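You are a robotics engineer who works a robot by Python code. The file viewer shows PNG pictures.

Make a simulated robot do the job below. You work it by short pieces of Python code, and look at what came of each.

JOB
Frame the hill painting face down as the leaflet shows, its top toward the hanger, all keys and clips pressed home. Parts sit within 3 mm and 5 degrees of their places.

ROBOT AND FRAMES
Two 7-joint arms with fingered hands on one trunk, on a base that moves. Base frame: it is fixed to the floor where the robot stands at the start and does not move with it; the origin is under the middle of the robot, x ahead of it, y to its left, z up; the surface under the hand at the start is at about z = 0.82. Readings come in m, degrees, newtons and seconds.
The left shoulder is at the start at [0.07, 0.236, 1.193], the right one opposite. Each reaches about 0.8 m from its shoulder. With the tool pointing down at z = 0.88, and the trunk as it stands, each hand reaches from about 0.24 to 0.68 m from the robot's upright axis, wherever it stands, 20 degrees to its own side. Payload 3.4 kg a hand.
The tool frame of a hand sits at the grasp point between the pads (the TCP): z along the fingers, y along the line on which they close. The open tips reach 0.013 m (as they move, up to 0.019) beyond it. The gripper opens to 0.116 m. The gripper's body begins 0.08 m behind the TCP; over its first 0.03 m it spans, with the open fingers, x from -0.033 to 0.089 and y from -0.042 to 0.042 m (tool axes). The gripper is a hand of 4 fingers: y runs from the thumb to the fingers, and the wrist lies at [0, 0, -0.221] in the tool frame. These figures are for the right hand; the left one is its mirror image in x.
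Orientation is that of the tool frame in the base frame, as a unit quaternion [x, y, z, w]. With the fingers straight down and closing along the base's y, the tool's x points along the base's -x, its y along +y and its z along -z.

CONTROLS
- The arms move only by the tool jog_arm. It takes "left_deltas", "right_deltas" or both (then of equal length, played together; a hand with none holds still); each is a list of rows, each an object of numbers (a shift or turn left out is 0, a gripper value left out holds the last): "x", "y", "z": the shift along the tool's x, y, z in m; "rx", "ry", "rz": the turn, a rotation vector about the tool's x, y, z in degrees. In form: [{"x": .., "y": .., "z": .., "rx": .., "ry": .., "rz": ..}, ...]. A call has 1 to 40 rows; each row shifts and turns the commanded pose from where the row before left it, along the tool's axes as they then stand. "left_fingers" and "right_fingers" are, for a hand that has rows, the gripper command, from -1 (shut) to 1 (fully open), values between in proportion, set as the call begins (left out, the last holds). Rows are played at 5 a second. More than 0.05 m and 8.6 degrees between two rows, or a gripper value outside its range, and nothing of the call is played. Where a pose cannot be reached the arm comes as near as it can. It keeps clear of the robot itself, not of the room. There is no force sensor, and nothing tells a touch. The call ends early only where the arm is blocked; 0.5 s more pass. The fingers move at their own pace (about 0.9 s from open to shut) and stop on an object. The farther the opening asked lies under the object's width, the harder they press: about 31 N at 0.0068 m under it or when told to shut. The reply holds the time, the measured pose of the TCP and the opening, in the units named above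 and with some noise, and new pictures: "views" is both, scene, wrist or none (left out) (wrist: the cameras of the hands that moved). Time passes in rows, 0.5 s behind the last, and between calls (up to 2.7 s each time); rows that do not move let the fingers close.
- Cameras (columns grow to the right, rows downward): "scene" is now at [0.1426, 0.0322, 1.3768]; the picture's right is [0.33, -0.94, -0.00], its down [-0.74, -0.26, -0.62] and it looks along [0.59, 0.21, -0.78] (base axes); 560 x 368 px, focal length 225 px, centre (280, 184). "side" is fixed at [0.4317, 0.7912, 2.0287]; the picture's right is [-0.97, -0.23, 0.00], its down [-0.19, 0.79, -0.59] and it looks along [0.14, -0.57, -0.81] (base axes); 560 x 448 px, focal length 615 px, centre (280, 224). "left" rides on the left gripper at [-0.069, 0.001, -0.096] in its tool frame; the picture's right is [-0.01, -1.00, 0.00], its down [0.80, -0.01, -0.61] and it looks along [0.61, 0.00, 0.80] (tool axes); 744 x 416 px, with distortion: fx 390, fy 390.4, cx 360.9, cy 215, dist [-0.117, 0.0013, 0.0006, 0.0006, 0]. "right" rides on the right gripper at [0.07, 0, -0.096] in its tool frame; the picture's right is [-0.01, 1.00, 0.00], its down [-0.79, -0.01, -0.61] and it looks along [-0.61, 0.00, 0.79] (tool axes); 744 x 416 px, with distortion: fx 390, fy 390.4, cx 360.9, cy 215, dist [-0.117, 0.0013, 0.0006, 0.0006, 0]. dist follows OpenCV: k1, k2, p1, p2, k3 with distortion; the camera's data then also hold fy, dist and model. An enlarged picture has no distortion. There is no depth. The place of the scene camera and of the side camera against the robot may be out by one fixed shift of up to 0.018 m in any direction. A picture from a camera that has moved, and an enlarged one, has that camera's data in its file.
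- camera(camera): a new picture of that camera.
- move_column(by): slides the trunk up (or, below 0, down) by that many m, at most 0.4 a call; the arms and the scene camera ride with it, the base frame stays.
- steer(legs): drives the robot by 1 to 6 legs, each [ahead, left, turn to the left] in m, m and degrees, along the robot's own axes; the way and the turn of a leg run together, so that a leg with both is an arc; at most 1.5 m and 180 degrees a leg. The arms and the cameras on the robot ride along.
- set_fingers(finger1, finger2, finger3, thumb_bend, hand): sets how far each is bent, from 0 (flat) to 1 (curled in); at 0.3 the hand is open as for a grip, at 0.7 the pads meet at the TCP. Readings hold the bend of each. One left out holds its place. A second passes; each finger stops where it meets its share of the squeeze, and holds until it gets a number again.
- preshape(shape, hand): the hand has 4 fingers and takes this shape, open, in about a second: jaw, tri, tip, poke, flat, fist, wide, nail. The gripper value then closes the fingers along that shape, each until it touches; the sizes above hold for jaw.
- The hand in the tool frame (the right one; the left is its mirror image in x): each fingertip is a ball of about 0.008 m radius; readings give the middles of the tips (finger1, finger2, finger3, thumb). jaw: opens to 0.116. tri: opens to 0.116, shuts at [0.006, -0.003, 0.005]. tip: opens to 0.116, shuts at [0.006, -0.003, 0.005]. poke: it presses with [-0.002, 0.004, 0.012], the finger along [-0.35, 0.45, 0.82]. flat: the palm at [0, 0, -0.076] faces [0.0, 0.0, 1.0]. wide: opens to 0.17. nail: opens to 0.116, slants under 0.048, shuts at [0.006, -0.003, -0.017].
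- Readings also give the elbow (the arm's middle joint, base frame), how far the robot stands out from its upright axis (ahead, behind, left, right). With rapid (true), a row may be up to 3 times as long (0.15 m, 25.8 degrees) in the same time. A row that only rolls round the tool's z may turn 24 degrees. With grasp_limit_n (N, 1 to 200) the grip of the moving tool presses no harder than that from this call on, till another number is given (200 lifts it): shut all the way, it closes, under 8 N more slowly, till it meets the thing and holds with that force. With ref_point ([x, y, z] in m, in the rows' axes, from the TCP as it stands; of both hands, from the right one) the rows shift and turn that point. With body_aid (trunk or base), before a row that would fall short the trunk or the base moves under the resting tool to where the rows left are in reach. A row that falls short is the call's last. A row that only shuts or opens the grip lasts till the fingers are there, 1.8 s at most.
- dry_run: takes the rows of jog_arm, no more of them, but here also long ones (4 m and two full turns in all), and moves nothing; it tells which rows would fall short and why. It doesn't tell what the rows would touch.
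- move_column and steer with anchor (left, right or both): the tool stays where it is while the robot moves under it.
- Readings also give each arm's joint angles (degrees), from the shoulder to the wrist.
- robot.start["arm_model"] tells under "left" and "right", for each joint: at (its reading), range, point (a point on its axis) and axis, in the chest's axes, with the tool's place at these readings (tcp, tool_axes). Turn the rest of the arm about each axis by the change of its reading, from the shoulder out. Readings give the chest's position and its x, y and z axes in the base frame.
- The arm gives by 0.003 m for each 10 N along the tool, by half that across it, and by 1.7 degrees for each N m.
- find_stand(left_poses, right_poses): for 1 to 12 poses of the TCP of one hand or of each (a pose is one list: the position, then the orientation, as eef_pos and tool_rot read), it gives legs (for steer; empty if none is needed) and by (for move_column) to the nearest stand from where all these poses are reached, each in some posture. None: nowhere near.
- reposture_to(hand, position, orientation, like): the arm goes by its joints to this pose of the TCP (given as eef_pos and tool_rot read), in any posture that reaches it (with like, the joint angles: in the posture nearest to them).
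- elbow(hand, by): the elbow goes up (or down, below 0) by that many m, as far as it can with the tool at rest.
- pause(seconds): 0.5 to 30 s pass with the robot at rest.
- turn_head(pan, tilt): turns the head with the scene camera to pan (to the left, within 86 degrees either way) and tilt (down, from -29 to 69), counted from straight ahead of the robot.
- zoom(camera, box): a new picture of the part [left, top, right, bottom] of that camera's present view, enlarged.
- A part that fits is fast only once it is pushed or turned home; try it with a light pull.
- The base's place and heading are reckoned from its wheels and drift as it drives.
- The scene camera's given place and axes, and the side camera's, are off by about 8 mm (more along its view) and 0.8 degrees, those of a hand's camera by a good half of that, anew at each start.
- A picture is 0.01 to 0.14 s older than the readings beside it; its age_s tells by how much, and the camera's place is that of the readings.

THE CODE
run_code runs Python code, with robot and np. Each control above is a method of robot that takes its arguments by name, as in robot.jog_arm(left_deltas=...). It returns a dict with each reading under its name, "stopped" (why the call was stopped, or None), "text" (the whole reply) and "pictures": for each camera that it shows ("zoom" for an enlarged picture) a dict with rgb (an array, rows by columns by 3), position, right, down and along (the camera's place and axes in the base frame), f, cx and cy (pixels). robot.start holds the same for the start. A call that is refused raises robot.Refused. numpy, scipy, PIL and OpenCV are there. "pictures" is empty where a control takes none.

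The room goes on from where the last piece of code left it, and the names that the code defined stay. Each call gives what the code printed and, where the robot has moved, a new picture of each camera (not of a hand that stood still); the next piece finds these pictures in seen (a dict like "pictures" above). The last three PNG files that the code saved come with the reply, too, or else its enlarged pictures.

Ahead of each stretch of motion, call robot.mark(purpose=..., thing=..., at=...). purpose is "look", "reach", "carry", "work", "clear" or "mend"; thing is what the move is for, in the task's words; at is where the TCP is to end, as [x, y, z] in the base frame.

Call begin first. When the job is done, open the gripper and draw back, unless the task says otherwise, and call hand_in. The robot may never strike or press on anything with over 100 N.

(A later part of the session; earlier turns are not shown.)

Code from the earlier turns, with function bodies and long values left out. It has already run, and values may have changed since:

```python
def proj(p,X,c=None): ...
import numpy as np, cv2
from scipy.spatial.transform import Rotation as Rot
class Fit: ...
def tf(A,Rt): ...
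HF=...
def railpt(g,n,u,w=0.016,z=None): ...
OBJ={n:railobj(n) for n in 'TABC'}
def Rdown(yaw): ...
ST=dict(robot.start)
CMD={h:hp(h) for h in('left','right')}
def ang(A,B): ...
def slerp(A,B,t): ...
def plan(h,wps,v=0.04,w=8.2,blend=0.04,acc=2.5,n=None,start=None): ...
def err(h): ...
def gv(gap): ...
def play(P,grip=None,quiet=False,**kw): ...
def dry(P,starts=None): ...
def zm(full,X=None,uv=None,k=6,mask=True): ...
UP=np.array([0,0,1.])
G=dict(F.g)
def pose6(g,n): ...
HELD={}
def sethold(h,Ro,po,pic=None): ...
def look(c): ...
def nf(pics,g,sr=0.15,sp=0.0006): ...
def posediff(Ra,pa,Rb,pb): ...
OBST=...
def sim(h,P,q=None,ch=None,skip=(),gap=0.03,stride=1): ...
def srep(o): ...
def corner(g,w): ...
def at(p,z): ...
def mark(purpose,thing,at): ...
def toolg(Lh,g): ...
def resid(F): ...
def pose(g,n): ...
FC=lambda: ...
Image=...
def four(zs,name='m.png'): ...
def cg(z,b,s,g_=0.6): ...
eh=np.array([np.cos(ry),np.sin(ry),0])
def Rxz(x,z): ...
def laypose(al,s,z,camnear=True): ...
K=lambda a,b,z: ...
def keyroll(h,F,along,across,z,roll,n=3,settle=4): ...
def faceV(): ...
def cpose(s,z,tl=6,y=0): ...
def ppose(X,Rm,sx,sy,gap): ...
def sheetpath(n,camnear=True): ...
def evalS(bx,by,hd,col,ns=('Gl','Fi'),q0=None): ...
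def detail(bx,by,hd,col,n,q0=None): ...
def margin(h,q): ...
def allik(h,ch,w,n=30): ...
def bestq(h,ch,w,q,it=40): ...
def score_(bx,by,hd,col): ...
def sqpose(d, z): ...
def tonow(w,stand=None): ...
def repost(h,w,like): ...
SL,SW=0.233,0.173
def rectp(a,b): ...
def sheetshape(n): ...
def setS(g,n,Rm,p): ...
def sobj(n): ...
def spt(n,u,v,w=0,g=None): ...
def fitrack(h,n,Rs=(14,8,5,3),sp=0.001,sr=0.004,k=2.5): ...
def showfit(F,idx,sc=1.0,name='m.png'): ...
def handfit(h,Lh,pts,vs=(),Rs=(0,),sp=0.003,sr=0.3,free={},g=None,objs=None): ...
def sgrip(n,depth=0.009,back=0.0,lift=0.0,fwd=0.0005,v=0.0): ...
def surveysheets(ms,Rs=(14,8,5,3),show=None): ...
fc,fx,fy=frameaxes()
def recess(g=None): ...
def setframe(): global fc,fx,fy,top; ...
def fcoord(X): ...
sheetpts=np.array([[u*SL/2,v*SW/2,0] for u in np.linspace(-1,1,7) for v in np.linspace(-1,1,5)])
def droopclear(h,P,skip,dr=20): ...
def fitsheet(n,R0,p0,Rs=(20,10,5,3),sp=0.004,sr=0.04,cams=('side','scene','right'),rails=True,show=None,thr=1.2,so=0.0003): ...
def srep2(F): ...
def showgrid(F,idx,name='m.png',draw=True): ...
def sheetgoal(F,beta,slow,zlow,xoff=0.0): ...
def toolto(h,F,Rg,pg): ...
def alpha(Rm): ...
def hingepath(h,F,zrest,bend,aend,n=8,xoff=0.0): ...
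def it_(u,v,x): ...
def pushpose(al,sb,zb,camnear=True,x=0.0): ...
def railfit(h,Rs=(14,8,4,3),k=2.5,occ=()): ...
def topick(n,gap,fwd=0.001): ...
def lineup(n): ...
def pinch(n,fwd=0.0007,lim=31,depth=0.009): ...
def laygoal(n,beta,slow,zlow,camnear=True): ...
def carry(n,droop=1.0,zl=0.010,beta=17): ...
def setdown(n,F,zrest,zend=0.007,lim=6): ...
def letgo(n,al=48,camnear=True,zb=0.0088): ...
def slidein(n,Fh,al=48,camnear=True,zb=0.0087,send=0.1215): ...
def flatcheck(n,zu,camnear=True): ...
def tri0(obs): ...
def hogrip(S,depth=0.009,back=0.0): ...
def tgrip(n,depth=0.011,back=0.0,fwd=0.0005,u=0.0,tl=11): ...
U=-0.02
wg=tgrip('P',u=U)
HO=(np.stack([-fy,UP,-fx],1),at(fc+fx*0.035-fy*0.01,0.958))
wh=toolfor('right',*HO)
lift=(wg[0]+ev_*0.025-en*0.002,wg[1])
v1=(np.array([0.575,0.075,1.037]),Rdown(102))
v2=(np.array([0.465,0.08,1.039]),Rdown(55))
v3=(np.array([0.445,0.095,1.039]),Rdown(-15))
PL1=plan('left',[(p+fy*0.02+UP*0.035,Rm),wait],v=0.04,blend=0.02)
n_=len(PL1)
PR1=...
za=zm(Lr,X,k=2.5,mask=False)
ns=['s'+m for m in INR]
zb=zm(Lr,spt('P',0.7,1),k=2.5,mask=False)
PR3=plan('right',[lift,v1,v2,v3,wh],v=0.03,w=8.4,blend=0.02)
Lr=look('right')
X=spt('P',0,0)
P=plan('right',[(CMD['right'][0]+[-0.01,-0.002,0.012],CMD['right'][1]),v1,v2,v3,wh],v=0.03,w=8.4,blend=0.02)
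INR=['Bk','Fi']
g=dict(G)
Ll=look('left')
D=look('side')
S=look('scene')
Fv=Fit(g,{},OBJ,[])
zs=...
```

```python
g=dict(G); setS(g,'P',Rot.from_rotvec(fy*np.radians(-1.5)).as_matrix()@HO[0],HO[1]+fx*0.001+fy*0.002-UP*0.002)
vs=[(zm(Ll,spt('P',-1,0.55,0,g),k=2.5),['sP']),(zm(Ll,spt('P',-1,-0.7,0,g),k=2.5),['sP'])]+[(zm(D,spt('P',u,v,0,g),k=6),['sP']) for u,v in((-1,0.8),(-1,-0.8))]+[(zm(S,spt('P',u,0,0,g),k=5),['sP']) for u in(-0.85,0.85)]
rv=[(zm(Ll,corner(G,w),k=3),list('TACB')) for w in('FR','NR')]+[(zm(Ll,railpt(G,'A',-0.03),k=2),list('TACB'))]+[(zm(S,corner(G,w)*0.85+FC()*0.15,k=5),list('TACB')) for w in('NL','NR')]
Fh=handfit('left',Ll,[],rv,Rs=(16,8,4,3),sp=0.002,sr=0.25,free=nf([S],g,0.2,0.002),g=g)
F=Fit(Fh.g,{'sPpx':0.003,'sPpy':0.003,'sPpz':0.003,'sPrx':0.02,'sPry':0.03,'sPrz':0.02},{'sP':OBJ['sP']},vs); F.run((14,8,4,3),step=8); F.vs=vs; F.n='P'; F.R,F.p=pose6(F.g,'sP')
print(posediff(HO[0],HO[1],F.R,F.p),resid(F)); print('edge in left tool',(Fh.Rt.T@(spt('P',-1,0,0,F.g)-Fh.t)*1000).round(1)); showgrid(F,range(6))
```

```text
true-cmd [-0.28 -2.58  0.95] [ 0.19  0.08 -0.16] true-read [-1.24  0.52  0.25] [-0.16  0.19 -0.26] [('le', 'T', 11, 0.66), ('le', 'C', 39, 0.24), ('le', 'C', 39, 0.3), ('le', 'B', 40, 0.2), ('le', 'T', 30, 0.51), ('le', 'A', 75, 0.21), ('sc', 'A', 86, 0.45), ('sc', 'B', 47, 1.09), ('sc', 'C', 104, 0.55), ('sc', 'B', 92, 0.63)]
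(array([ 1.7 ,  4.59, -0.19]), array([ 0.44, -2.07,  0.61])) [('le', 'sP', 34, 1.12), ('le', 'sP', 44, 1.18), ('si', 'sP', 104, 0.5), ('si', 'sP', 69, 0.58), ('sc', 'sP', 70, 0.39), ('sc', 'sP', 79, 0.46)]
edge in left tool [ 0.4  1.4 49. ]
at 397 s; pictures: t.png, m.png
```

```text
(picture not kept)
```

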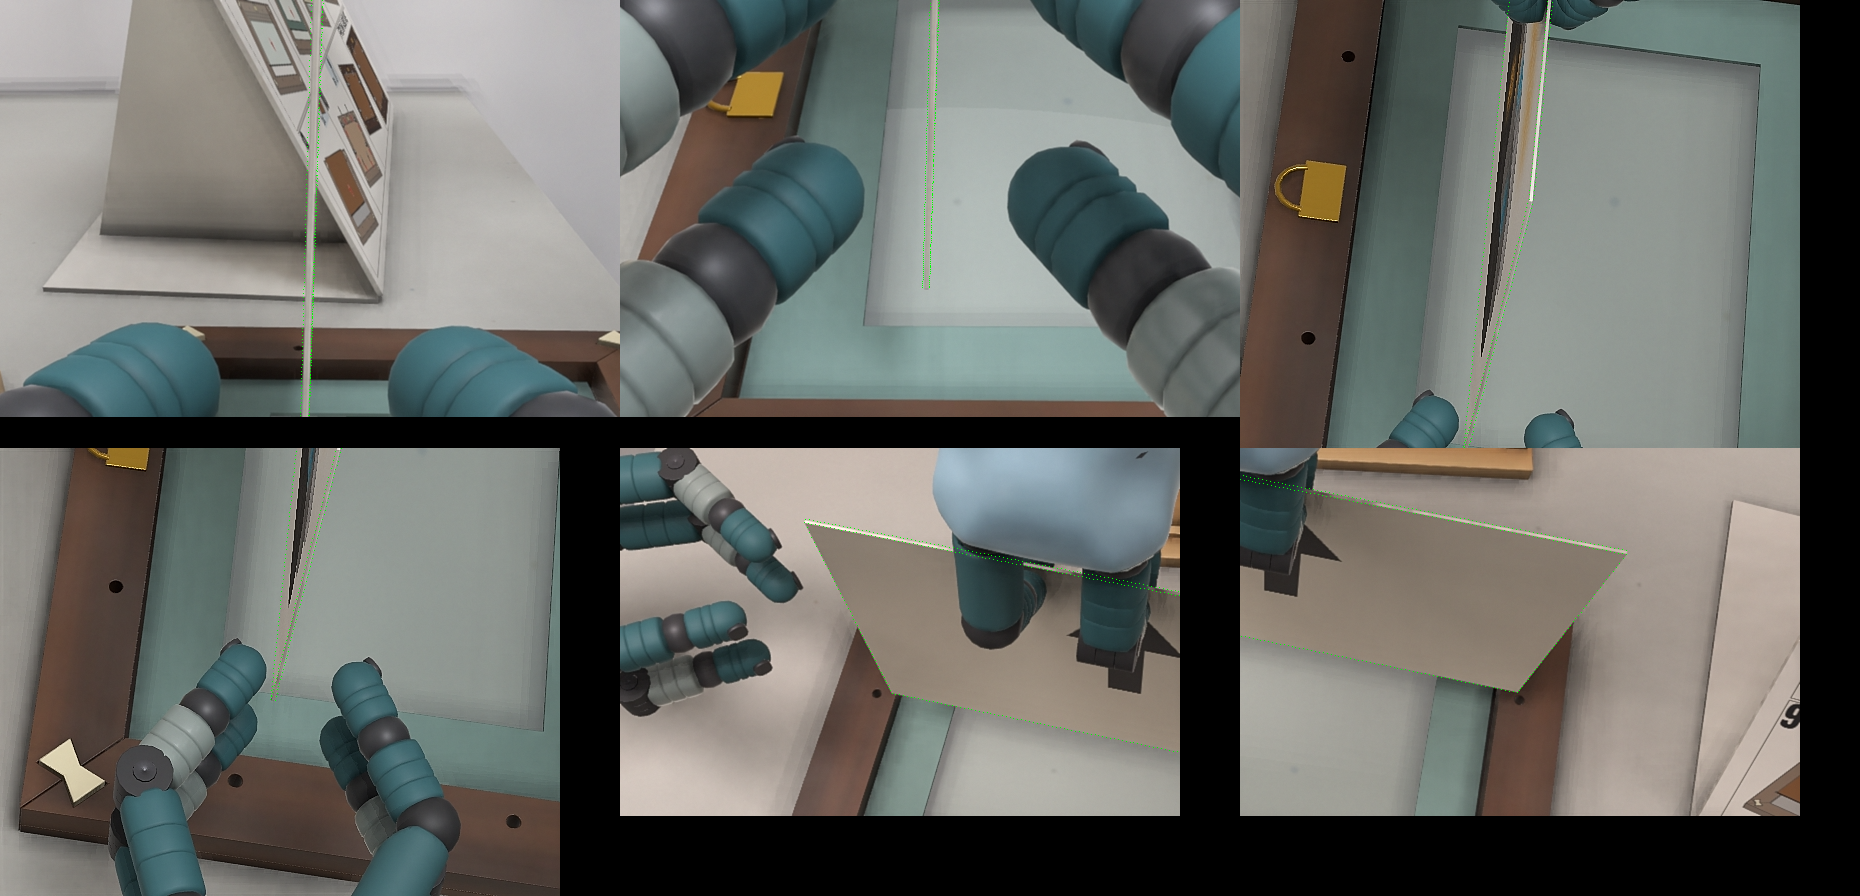

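```python
CMD['left']=(Fh.t,Fh.Rt); SP=(F.R,F.p); wl=hogrip(SP,depth=0.0095)
P=plan('left',[hogrip(SP,back=0.02),wl],v=0.02,blend=0.005); print(len(P),dry({'left':P}))
mark('reach','hill painting (hand-over)',wl[0].tolist())
play({'left':P},{'left':gv(0.012)},quiet=True); print(err('left'))
play({'left':[wl]*2},{'left':-1},quiet=True,grasp_limit_n=18); print(err('left'),ST['left_fingertips'],ST['time_s'])
sethold('left',*SP,dict(tcp=wl[0],Rt=wl[1]))
Ll=look('left'); X=spt('P',-1,0,0,F.g); four([Ll,zm(Ll,X,k=2.5,mask=False),zm(look('side'),X,k=5,mask=False),zm(look('scene'),X,k=5,mask=False)])
```

```text
6 every row is in reach
(array([ 2.5104,  1.2552, -1.2223]), array([-0.2494, -0.1003,  0.0616]))
(array([ 2.6094,  1.1543, -1.1223]), array([-0.2516, -0.0985,  0.1702])) [[-0.0197, 0.0051, 0.0032], [0.019, 0.0032, 0.0035], [0.019, -0.0068, 0.0042], [-0.0185, -0.0053, 0.0031]] 400.4
at 400 s; pictures: scene, left, side, t.png, m.png
```

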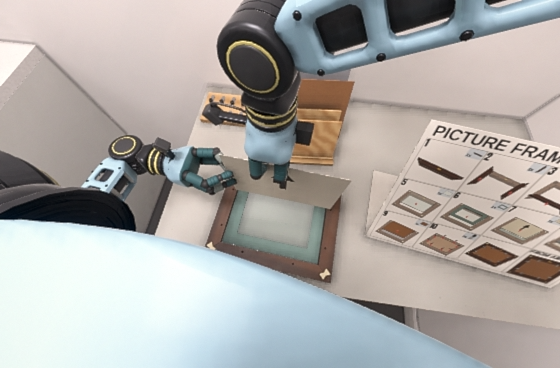

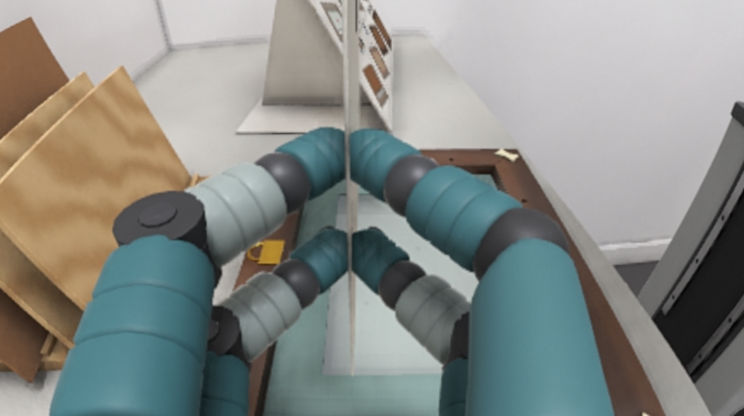

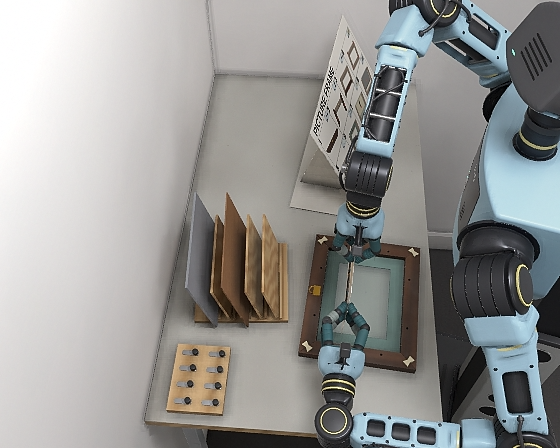

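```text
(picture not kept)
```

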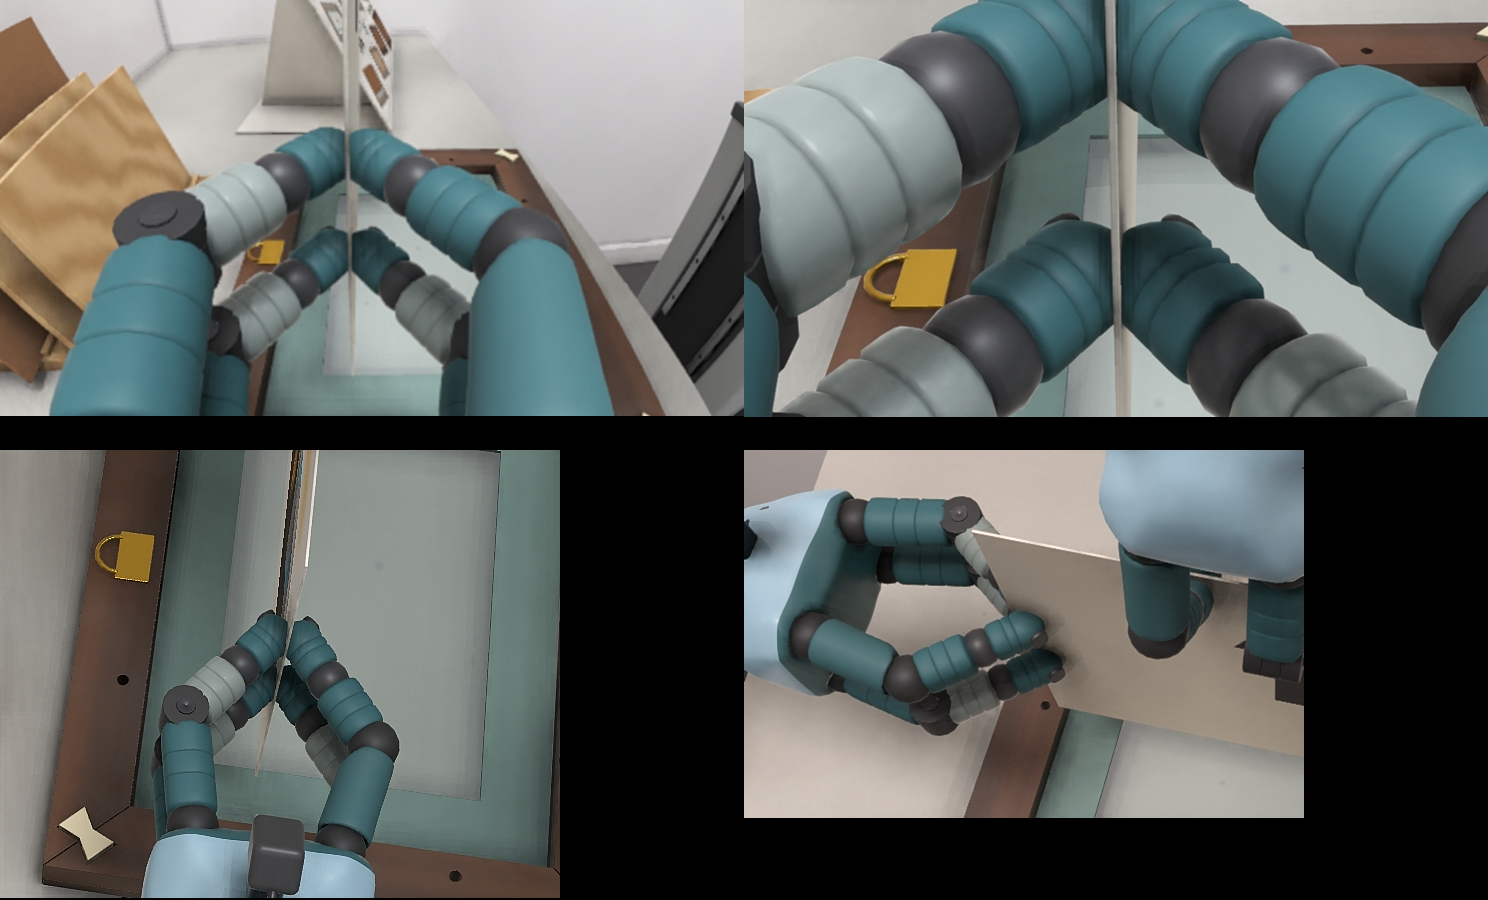

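```python
def laygoal(n,beta,slow,zlow,camnear=True):
    class _F: pass
    F=_F(); F.n=n; F.R=np.stack([fy,-fx,UP],1) if camnear else np.stack([-fy,fx,UP],1); return sheetgoal(F,beta,slow,zlow)
goal=laygoal('P',17,-0.060,0.011,False); Rh,ph=HELD['left']; dR=Rot.from_rotvec([np.radians(-1.0),0,0]).as_matrix(); Rt_=goal[0]@(dR@Rh).T; end=(goal[1]-Rt_@dR@ph,Rt_); print(fcoord(end[0]),alpha(end[1]),end[1][:,0])
p,Rm=CMD['left']; flat=laypose(8,0,0,False)[1]; m1=(at(fc+fx*0.012+fy*0.14,0.955),slerp(Rm,flat,0.7))
PL=[(p,Rm)]*3+plan('left',[m1,end],v=0.03,w=8,blend=0.02)
pr,Rr=CMD['right']; park=(np.array([0.55,-0.17,1.16]),Rdown(105))
PR=[(pr,Rr)]+plan('right',[(pr+[0,0,0.045],Rr),(np.array([0.49,0.0,1.11]),Rdown(-20)),(np.array([0.53,-0.11,1.15]),Rdown(55)),park],v=0.035,w=11,blend=0.025,acc=1.5)
print(len(PL),len(PR),[round(a[0][2],3) for a in PR[:6]],max(ang(a[1],b[1]) for a,b in zip(PR,PR[1:])))
oR=sim('right',PR); oL=sim('left',PL,gap=0.002); print(srep(oR),srep(oL))
print('sheet min z',min(((sheetpts@Rh.T+ph)@R_.T+p_)[:,2].min() for p_,R_ in PL).round(4)); print(dry({'left':PL,'right':PR}))
```

```text
[ -0.  158.3  78.5] 16.0 [-0.9969 -0.0785 -0.    ]
18 21 [np.float64(1.038), np.float64(1.05), np.float64(1.081), np.float64(1.089), np.float64(1.093), np.float64(1.098)] 10.887098210038193
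({'e': 0.0, 'lim': 13.847, 'leaf': 0.06}, [114.0, 49.0, -90.0, 111.0, 112.0, -101.0, -136.0]) ({'e': 0.0, 'lim': 5.636, 'table': 0.05}, [-60.0, 46.0, 27.0, 116.0, 130.0, -73.0, 70.0])
sheet min z 0.8557
every row is in reach
at 400 s; pictures: scene, side
```

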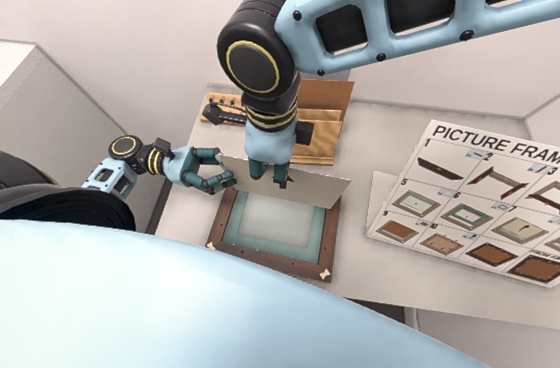

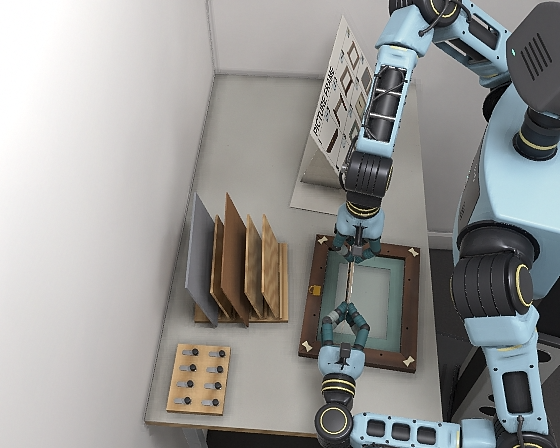

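```python
PR=[(pr,Rr)]+plan('right',[(pr+[0,0,0.045],Rr),(np.array([0.49,0.0,1.11]),Rdown(-20)),(np.array([0.53,-0.11,1.15]),Rdown(55)),park],v=0.035,w=8.5,blend=0.025,acc=1.5)
PL=[(p,Rm)]*3+plan('left',[m1,end],v=0.03,w=8,blend=0.02,n=len(PR)-6)
mark('carry','hill painting',laypose(35,0.167,0.85)[0].tolist())
play({'left':PL,'right':PR},{'right':gv(0.03)},quiet=True); print(err('left'),err('right'),ST['left_fingertips'],ST['left_joint angles'],ST['time_s'])
F=fitsheet('P',*goal,Rs=(24,12,6,4,3),sp=0.003,sr=0.02,show=[0,1,2,3,4,5,6,8,9])
```

```text
(array([ 2.1677, -1.8406, -1.5962]), array([-0.1309,  0.0298, -0.0607])) (array([ 0.5621,  2.7686, -0.1   ]), array([0.231 , 0.1109, 0.1279])) [[-0.0197, 0.0051, 0.0032], [0.019, 0.0032, 0.0035], [0.0196, -0.0054, 0.0043], [-0.0185, -0.0053, 0.0031]] [-53.1, 36.8, 27.2, 115.7, 121.7, -81.2, 75.1] 406.8
{'FR': [84.6, -62.4, 11.8], 'NR': [-88.3, -62.1, 13.7], 'FL': [85.7, 161.0, 78.0], 'NL': [-87.3, 161.3, 80.0]} slope 16.5 yaw -0.27 roll -0.64
   [('si', 53, 0.25), ('si', 54, 0.92), ('si', 41, 0.17), ('si', 40, 0.29), ('sc', 54, 1.29), ('sc', 33, 0.38), ('sc', 62, 0.91), ('sc', 44, 0.19), ('ri', 33, 0.16), ('ri', 47, 0.17), ('ri', 67, 0.55), ('ri', 78, 0.81)]
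at 407 s; pictures: scene, right, left, side, t.png, m.png
```

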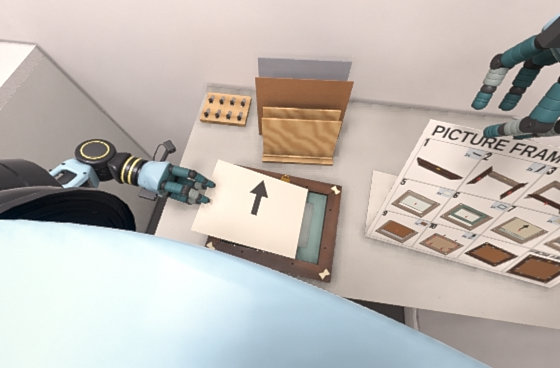

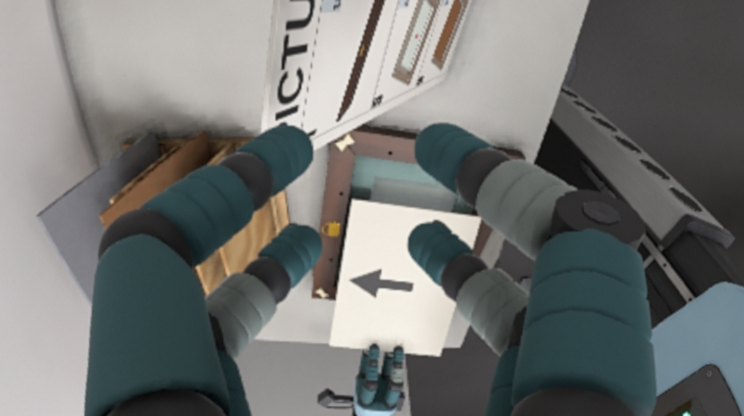

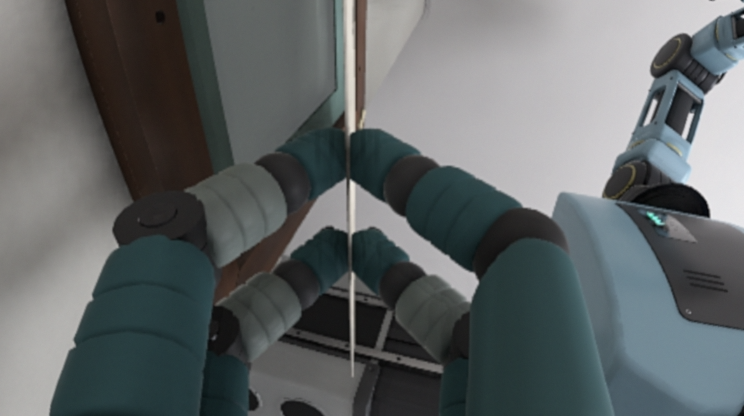

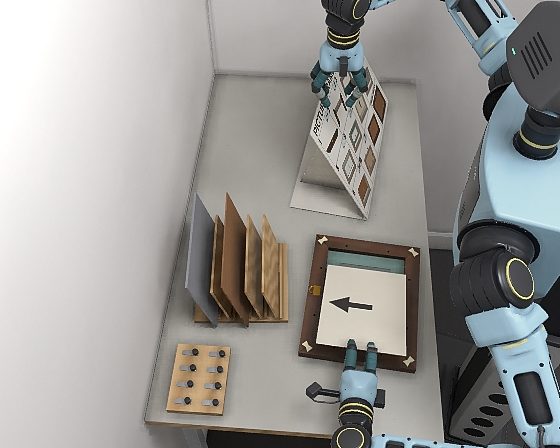

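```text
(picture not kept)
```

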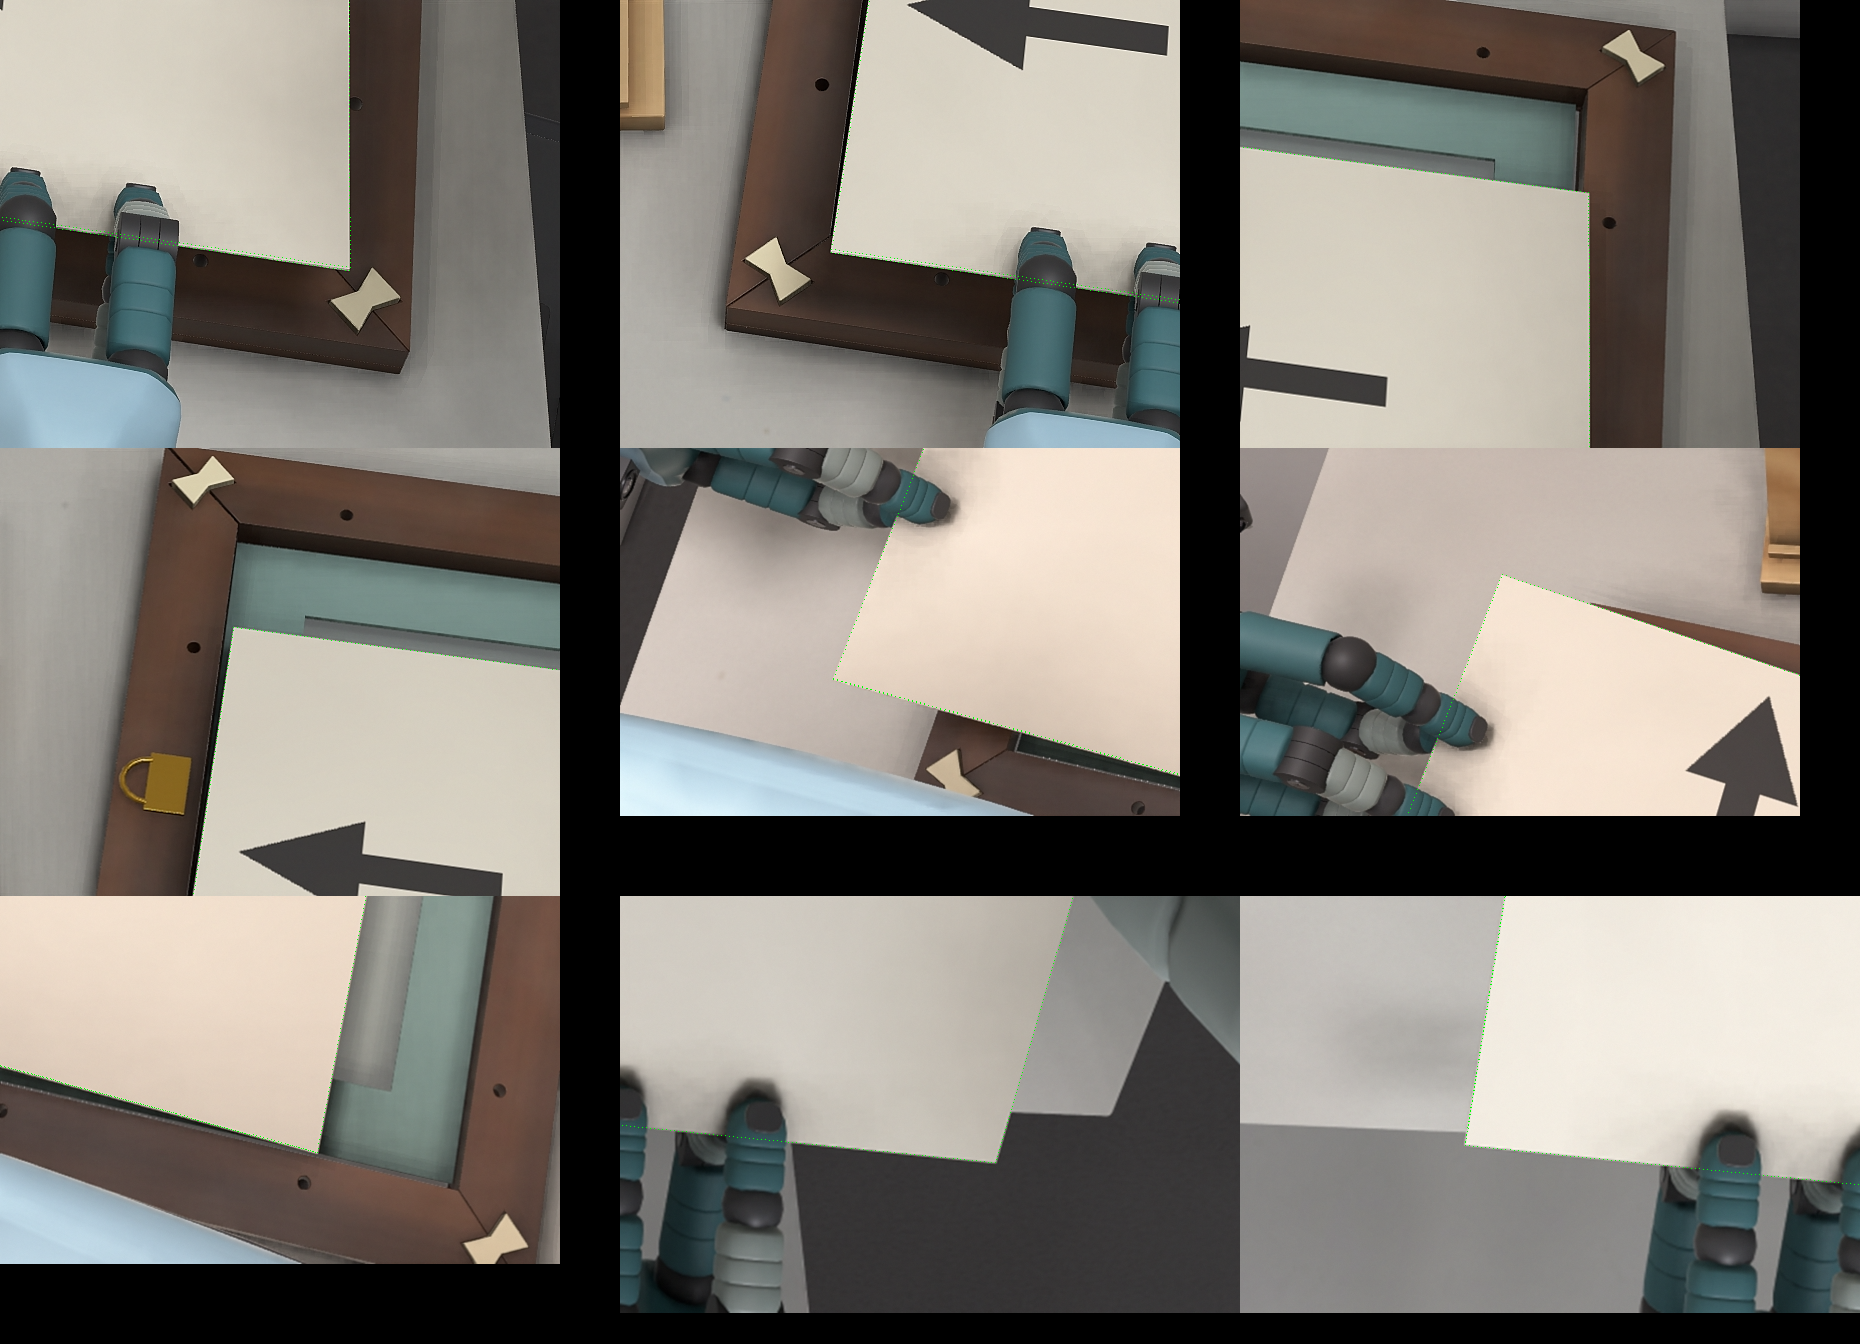

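```python
def setdown(n,F,zrest,zend=0.007,lim=6):
    bend=np.degrees(np.arcsin((zend-zrest)/0.224)); w0,P2,goal=hingepath('left',F,zrest-0.0002,bend,35,n=7)
    P1=plan('left',[(w0[0]+UP*(0.006-zrest),w0[1]),w0],v=0.010,blend=0.002); r=dry({'left':P1+P2}); print(len(P1),fcoord(P2[-1][0]),r); assert 'every row' in r
    play({'left':P1},quiet=True); print(err('left'))
    play({'left':P2},quiet=True,grasp_limit_n=lim); print(err('left'),ST['left_fingertips'],ST['time_s'])
    return fitsheet(n,*goal,Rs=(10,6,3,2),sp=0.002,sr=0.01,show=[0,1,2,3,4,5,6,7,10])
F=setdown('P',F,-0.0096)
```

```text
5 [  0.8 166.3   9.7] every row is in reach
(array([ 1.0463, -0.2868,  0.9622]), array([-0.1648,  0.2543, -0.1179]))
(array([ 2.1798,  0.5053, -0.0413]), array([-0.259 , -0.1661,  0.2631])) [[-0.0188, 0.0073, 0.0051], [0.0188, 0.0062, 0.0042], [0.0189, -0.0069, 0.003], [-0.0188, -0.0059, 0.0039]] 410.4
{'FR': [87.2, -62.1, -9.2], 'NR': [-85.8, -61.3, -9.5], 'FL': [88.3, 170.1, 9.0], 'NL': [-84.7, 171.0, 8.7]} slope 4.5 yaw -0.27 roll 0.09
   [('si', 43, 0.57), ('si', 45, 0.89), ('si', 37, 0.34), ('si', 40, 0.2), ('sc', 61, 1.47), ('sc', 35, 0.32), ('sc', 62, 1.6), ('sc', 44, 0.12), ('ri', 31, 0.33), ('ri', 53, 0.53), ('ri', 38, 0.15), ('ri', 48, 0.21)]
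at 410 s; pictures: scene, left, side, t.png, m.png
```

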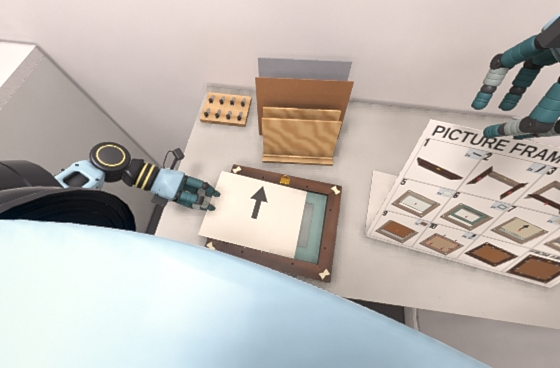

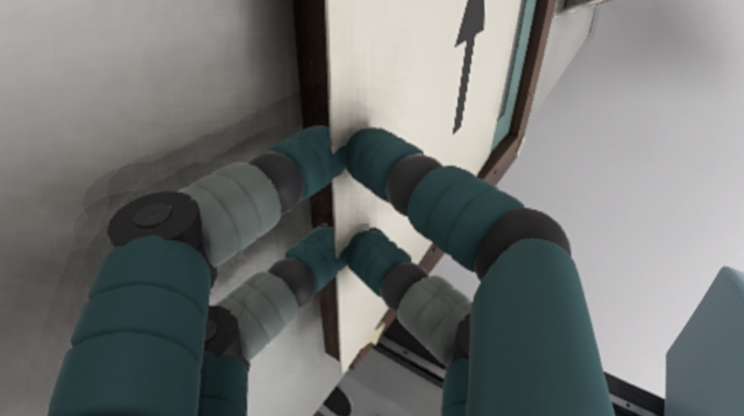

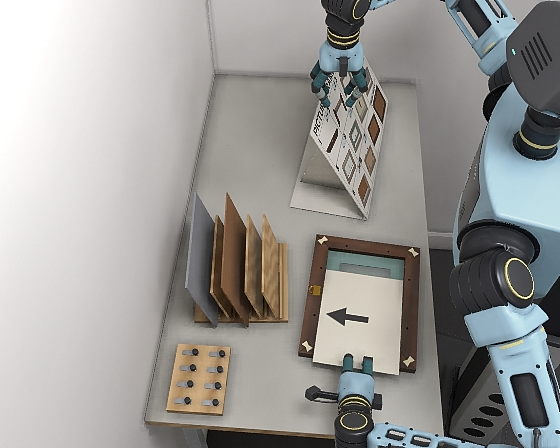

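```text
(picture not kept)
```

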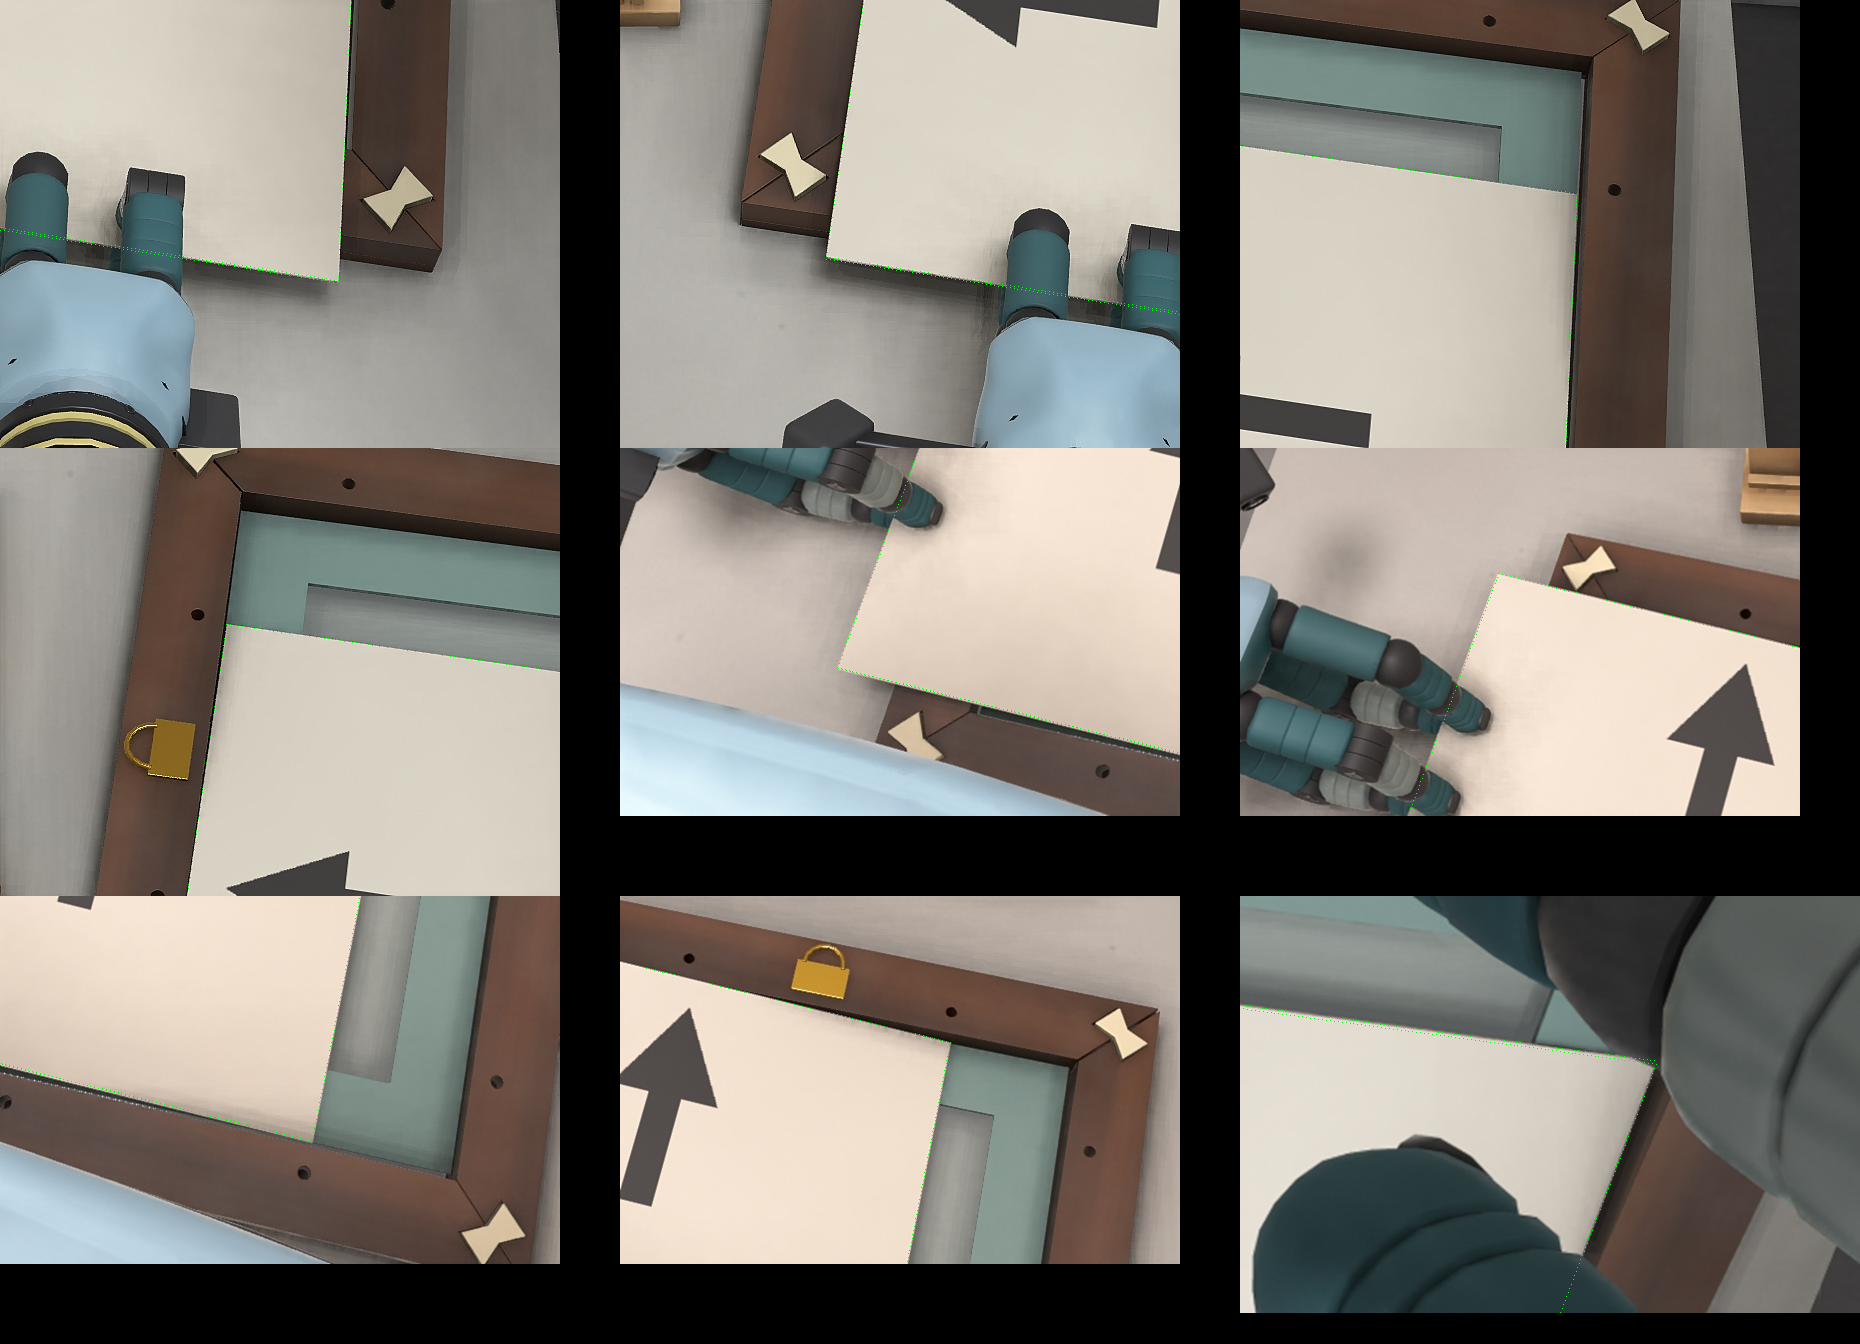

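```python
w=toolto('left',F,*sheetgoal(F,4.2,-0.0617,-0.0094)); print(((w[0]-CMD['left'][0])*1000).round(1))
play({'left':[w,w]},quiet=True)
letgo('P',al=51,camnear=False)
Rg,pg=sheetgoal(F,3.05,-0.0617,-0.0096); setS(G,'P',Rg,pg)
def railfit(h,Rs=(14,8,4,3),k=2.5,occ=(),camnear=True):
    Lh=look(h); vs=[]; sg=1 if camnear else -1; o='T' if camnear else 'B'
    for X in[railpt(G,'A',u*sg,w) for u,w in((0.0,0.012),(-0.05,0.012),(-0.1,0.012))]+[railpt(G,o,0.0),railpt(G,o,-0.1*sg)]:
        u,v=proj(Lh,X)[0]
        if (X-Lh['position'])@Lh['along']>0.03 and 0<u<744 and 0<v<416: z=zm(Lh,X,k=k); z['occ']=list(occ); vs.append((z,list('TACB')))
    return handfit(h,Lh,[],vs,Rs=Rs,sp=0.002,sr=0.25)
F=fitsheet('P',Rg,pg,Rs=(8,4,2),sp=0.002,sr=0.01); setS(G,'P',F.R,F.p)
Fh=railfit('left',occ=['sP'],camnear=False); four([np.array(Fh.draw(z,n_+['sP'],scale=1)) for z,n_ in Fh.vs])
T=np.array(ST['left_fingertips']); print('lower balls',[fcoord(Fh.t+Fh.Rt@T[i]).tolist() for i in(0,1)])
```

```text
[-1.7 -0.1 -1.2]
(array([ 2.8306, -0.3954, -0.2976]), array([-0.18  , -0.3442,  0.1681])) [[-0.0193, 0.0148, 0.0045], [0.0196, 0.0152, 0.0047], [0.0194, -0.0155, 0.0052], [-0.0191, -0.0149, 0.0044]]
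{'FR': [86.7, -61.0, -10.2], 'NR': [-86.3, -61.2, -9.7], 'FL': [86.5, 171.7, 2.4], 'NL': [-86.5, 171.5, 2.8]} slope 3.1 yaw 0.07 roll -0.15
   [('si', 34, 0.31), ('si', 41, 0.53), ('si', 38, 0.27), ('si', 39, 0.23), ('sc', 60, 1.03), ('sc', 34, 0.55), ('sc', 62, 0.92), ('sc', 44, 0.39), ('ri', 42, 0.28), ('ri', 63, 0.41), ('ri', 36, 0.13), ('ri', 47, 0.19)]
true-cmd [ 1.12  0.05 -1.12] [-0.66 -0.19 -0.15] true-read [-1.71  0.45 -0.83] [-0.48  0.15 -0.32] [('le', 'A', 18, 0.23), ('le', 'B', 20, 0.55), ('le', 'A', 27, 0.31), ('le', 'B', 27, 0.34), ('le', 'A', 8, 0.43), ('le', 'C', 20, 0.29), ('le', 'B', 46, 0.41), ('le', 'C', 41, 0.26), ('le', 'B', 37, 0.38)]
lower balls [[19.6, 182.9, 8.1], [-19.3, 183.2, 7.6]]
at 414 s; pictures: scene, left, side, t.png, m.png
```

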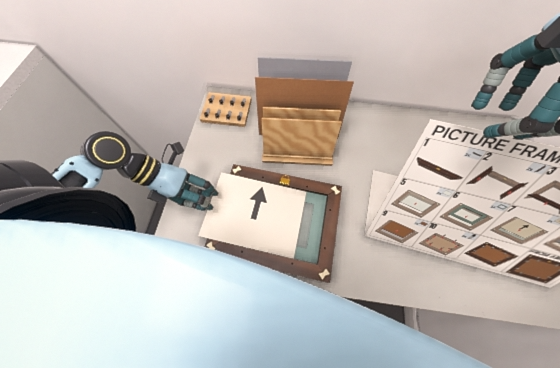

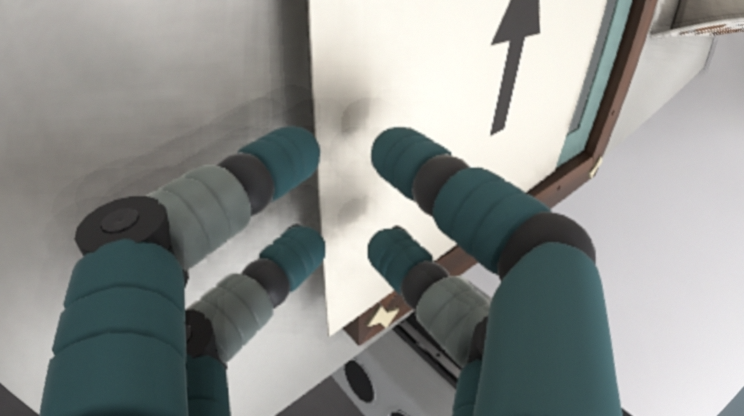

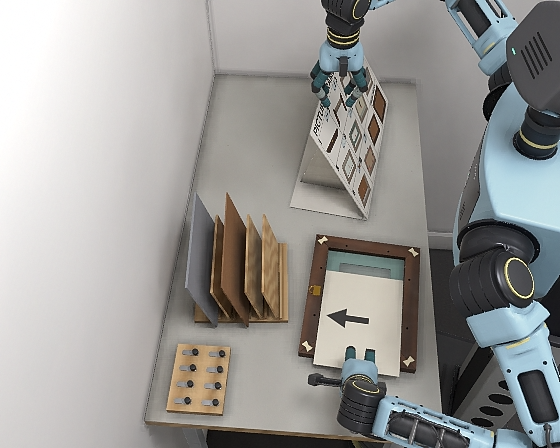

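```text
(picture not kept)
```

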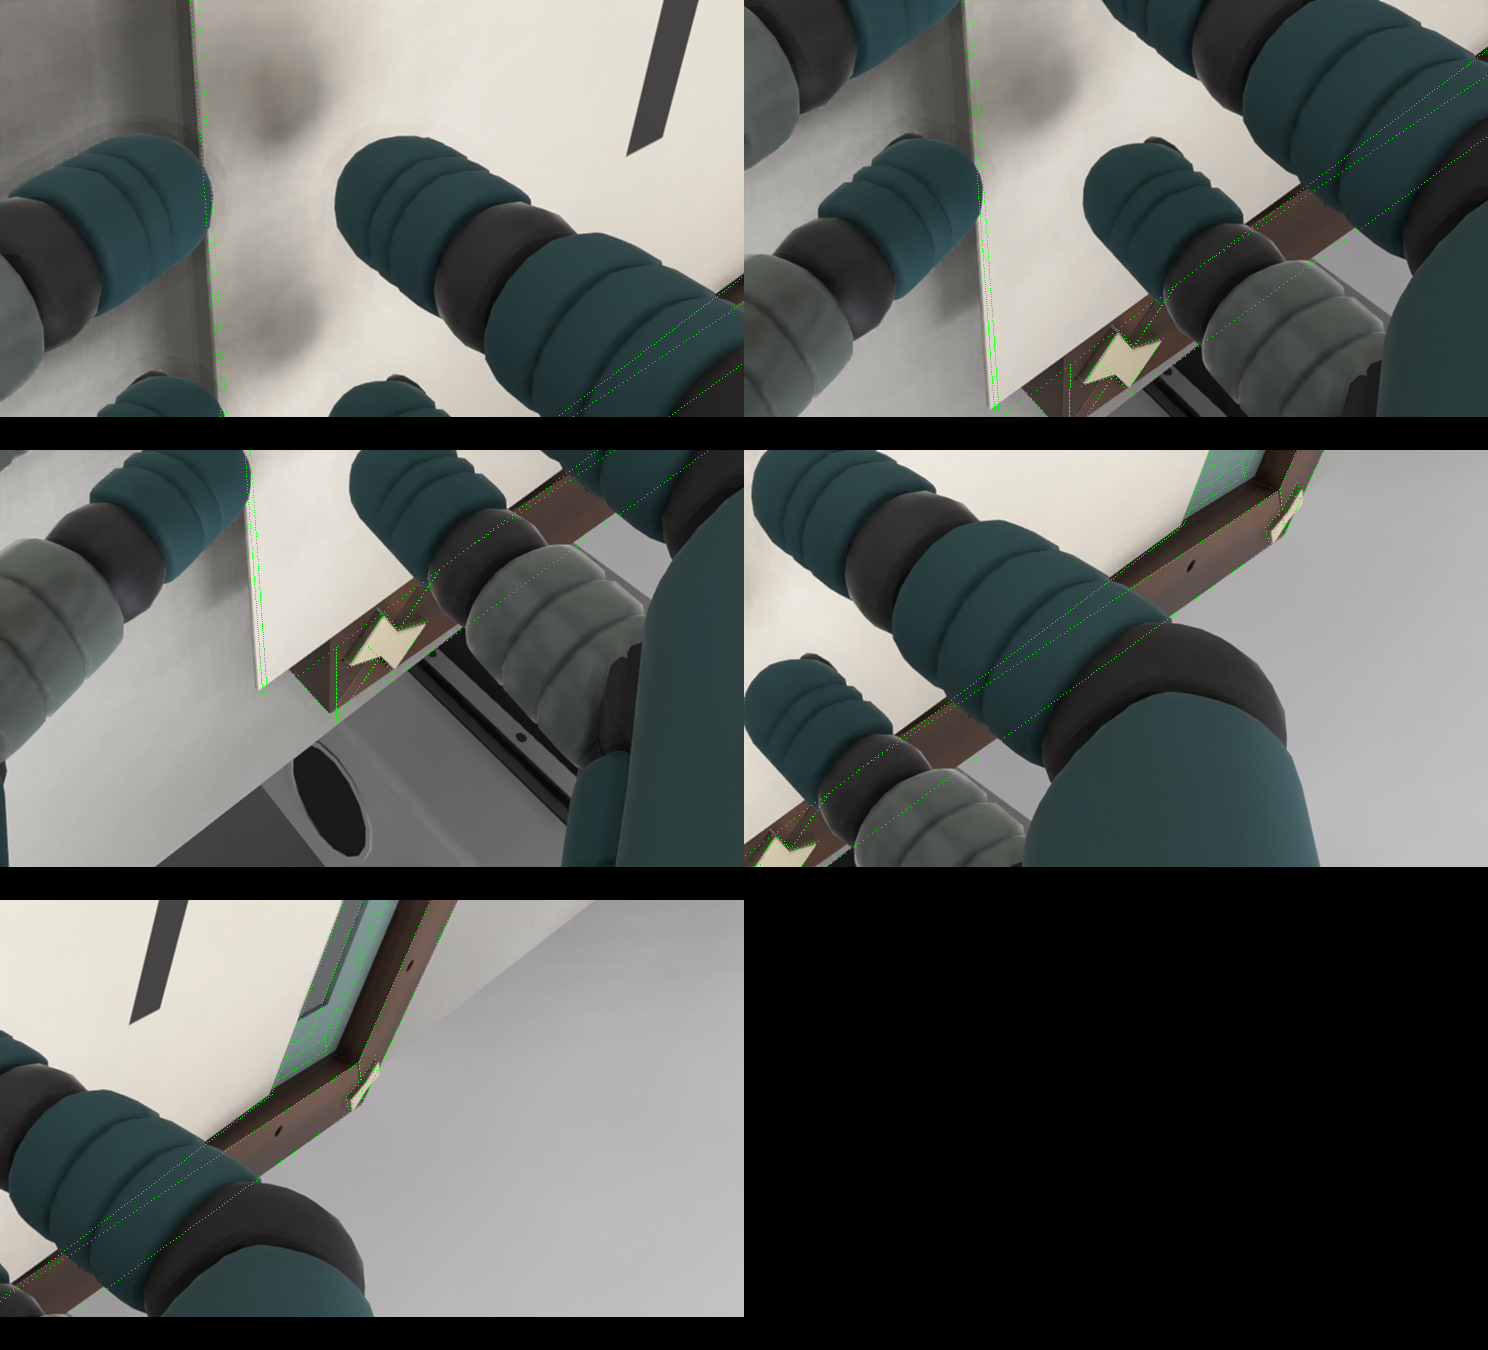

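```python
vz=[v[0] for v in Fh.vs]
def nearest(X,names): return min(names,key=lambda k:np.linalg.norm(HF[k](G)-X))
kB=nearest(corner(G,'NR'),['B1','B2']); kC=nearest(corner(G,'NR'),['C1','C2'])
NLtop=lambda g:(tf(np.array([0.12,0,g['H']]),pose(g,'A'))+tf(np.array([-0.15,0,g['H']]),pose(g,'B')))/2
print(NLtop(G),corner(G,'NL'))
Image.fromarray(cg(vz[2],(230,140,450,290),6,0.6)).save('a.png')
pts=[(vz[2],NLtop,np.array([330,262.5]),0.7),(vz[3],lambda g:HF[kB](g),np.array([447,115.]),0.7),(vz[4],lambda g:HF[kC](g),np.array([410,65.]),0.7),(vz[4],lambda g:HF[kB](g),np.array([278,231.]),0.7)]
Fp=handfit('left',Fh.Lh,pts,sp=0.002,sr=0.15)
Fq=Fit(Fp.g,Fp.free,OBJ,Fh.vs,pts=pts,prior=Fp.g0); Fq.run((3,2),step=8); Fq.t,Fq.Rt=toolg(Fh.Lh,Fq.g); print(posediff(CMD['left'][1],CMD['left'][0],Fq.Rt,Fq.t),resid(Fq))
print('lower balls',[fcoord(Fq.t+Fq.Rt@np.array([s*0.019,0.015,0.005])).tolist() for s in(-1,1)])
four([np.array(Fq.draw(z,n_+['sP'],scale=1)) for z,n_ in Fh.vs[:4]])
```

```text
[0.2876 0.2365 0.8402] [0.3051 0.222  0.8402]
true-cmd [0.04 0.54 1.12] [-0.23 -0.15  0.23] true-read [-2.8   0.94  1.41] [-0.05  0.19  0.06] [('le', [-0.1, -0.03]), ('le', [-0.12, 0.34]), ('le', [-0.13, 0.12]), ('le', [0.43, -0.34])]
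(array([0.12, 0.15, 1.01]), array([-0.25, -0.13,  0.18])) [('le', 'A', 34, 0.31), ('le', 'B', 30, 0.54), ('le', 'A', 42, 0.23), ('le', 'B', 38, 0.46), ('le', 'A', 13, 0.49), ('le', 'C', 19, 0.17), ('le', 'B', 53, 0.29), ('le', 'C', 41, 0.16), ('le', 'B', 39, 0.29), ('le', [-0.97, 0.88]), ('le', [-0.52, 0.24]), ('le', [-0.4, -0.22]), ('le', [0.06, -0.42])]
lower balls [[18.2, 183.1, 9.8], [-19.8, 183.0, 9.7]]
at 414 s; pictures: a.png, m.png
```

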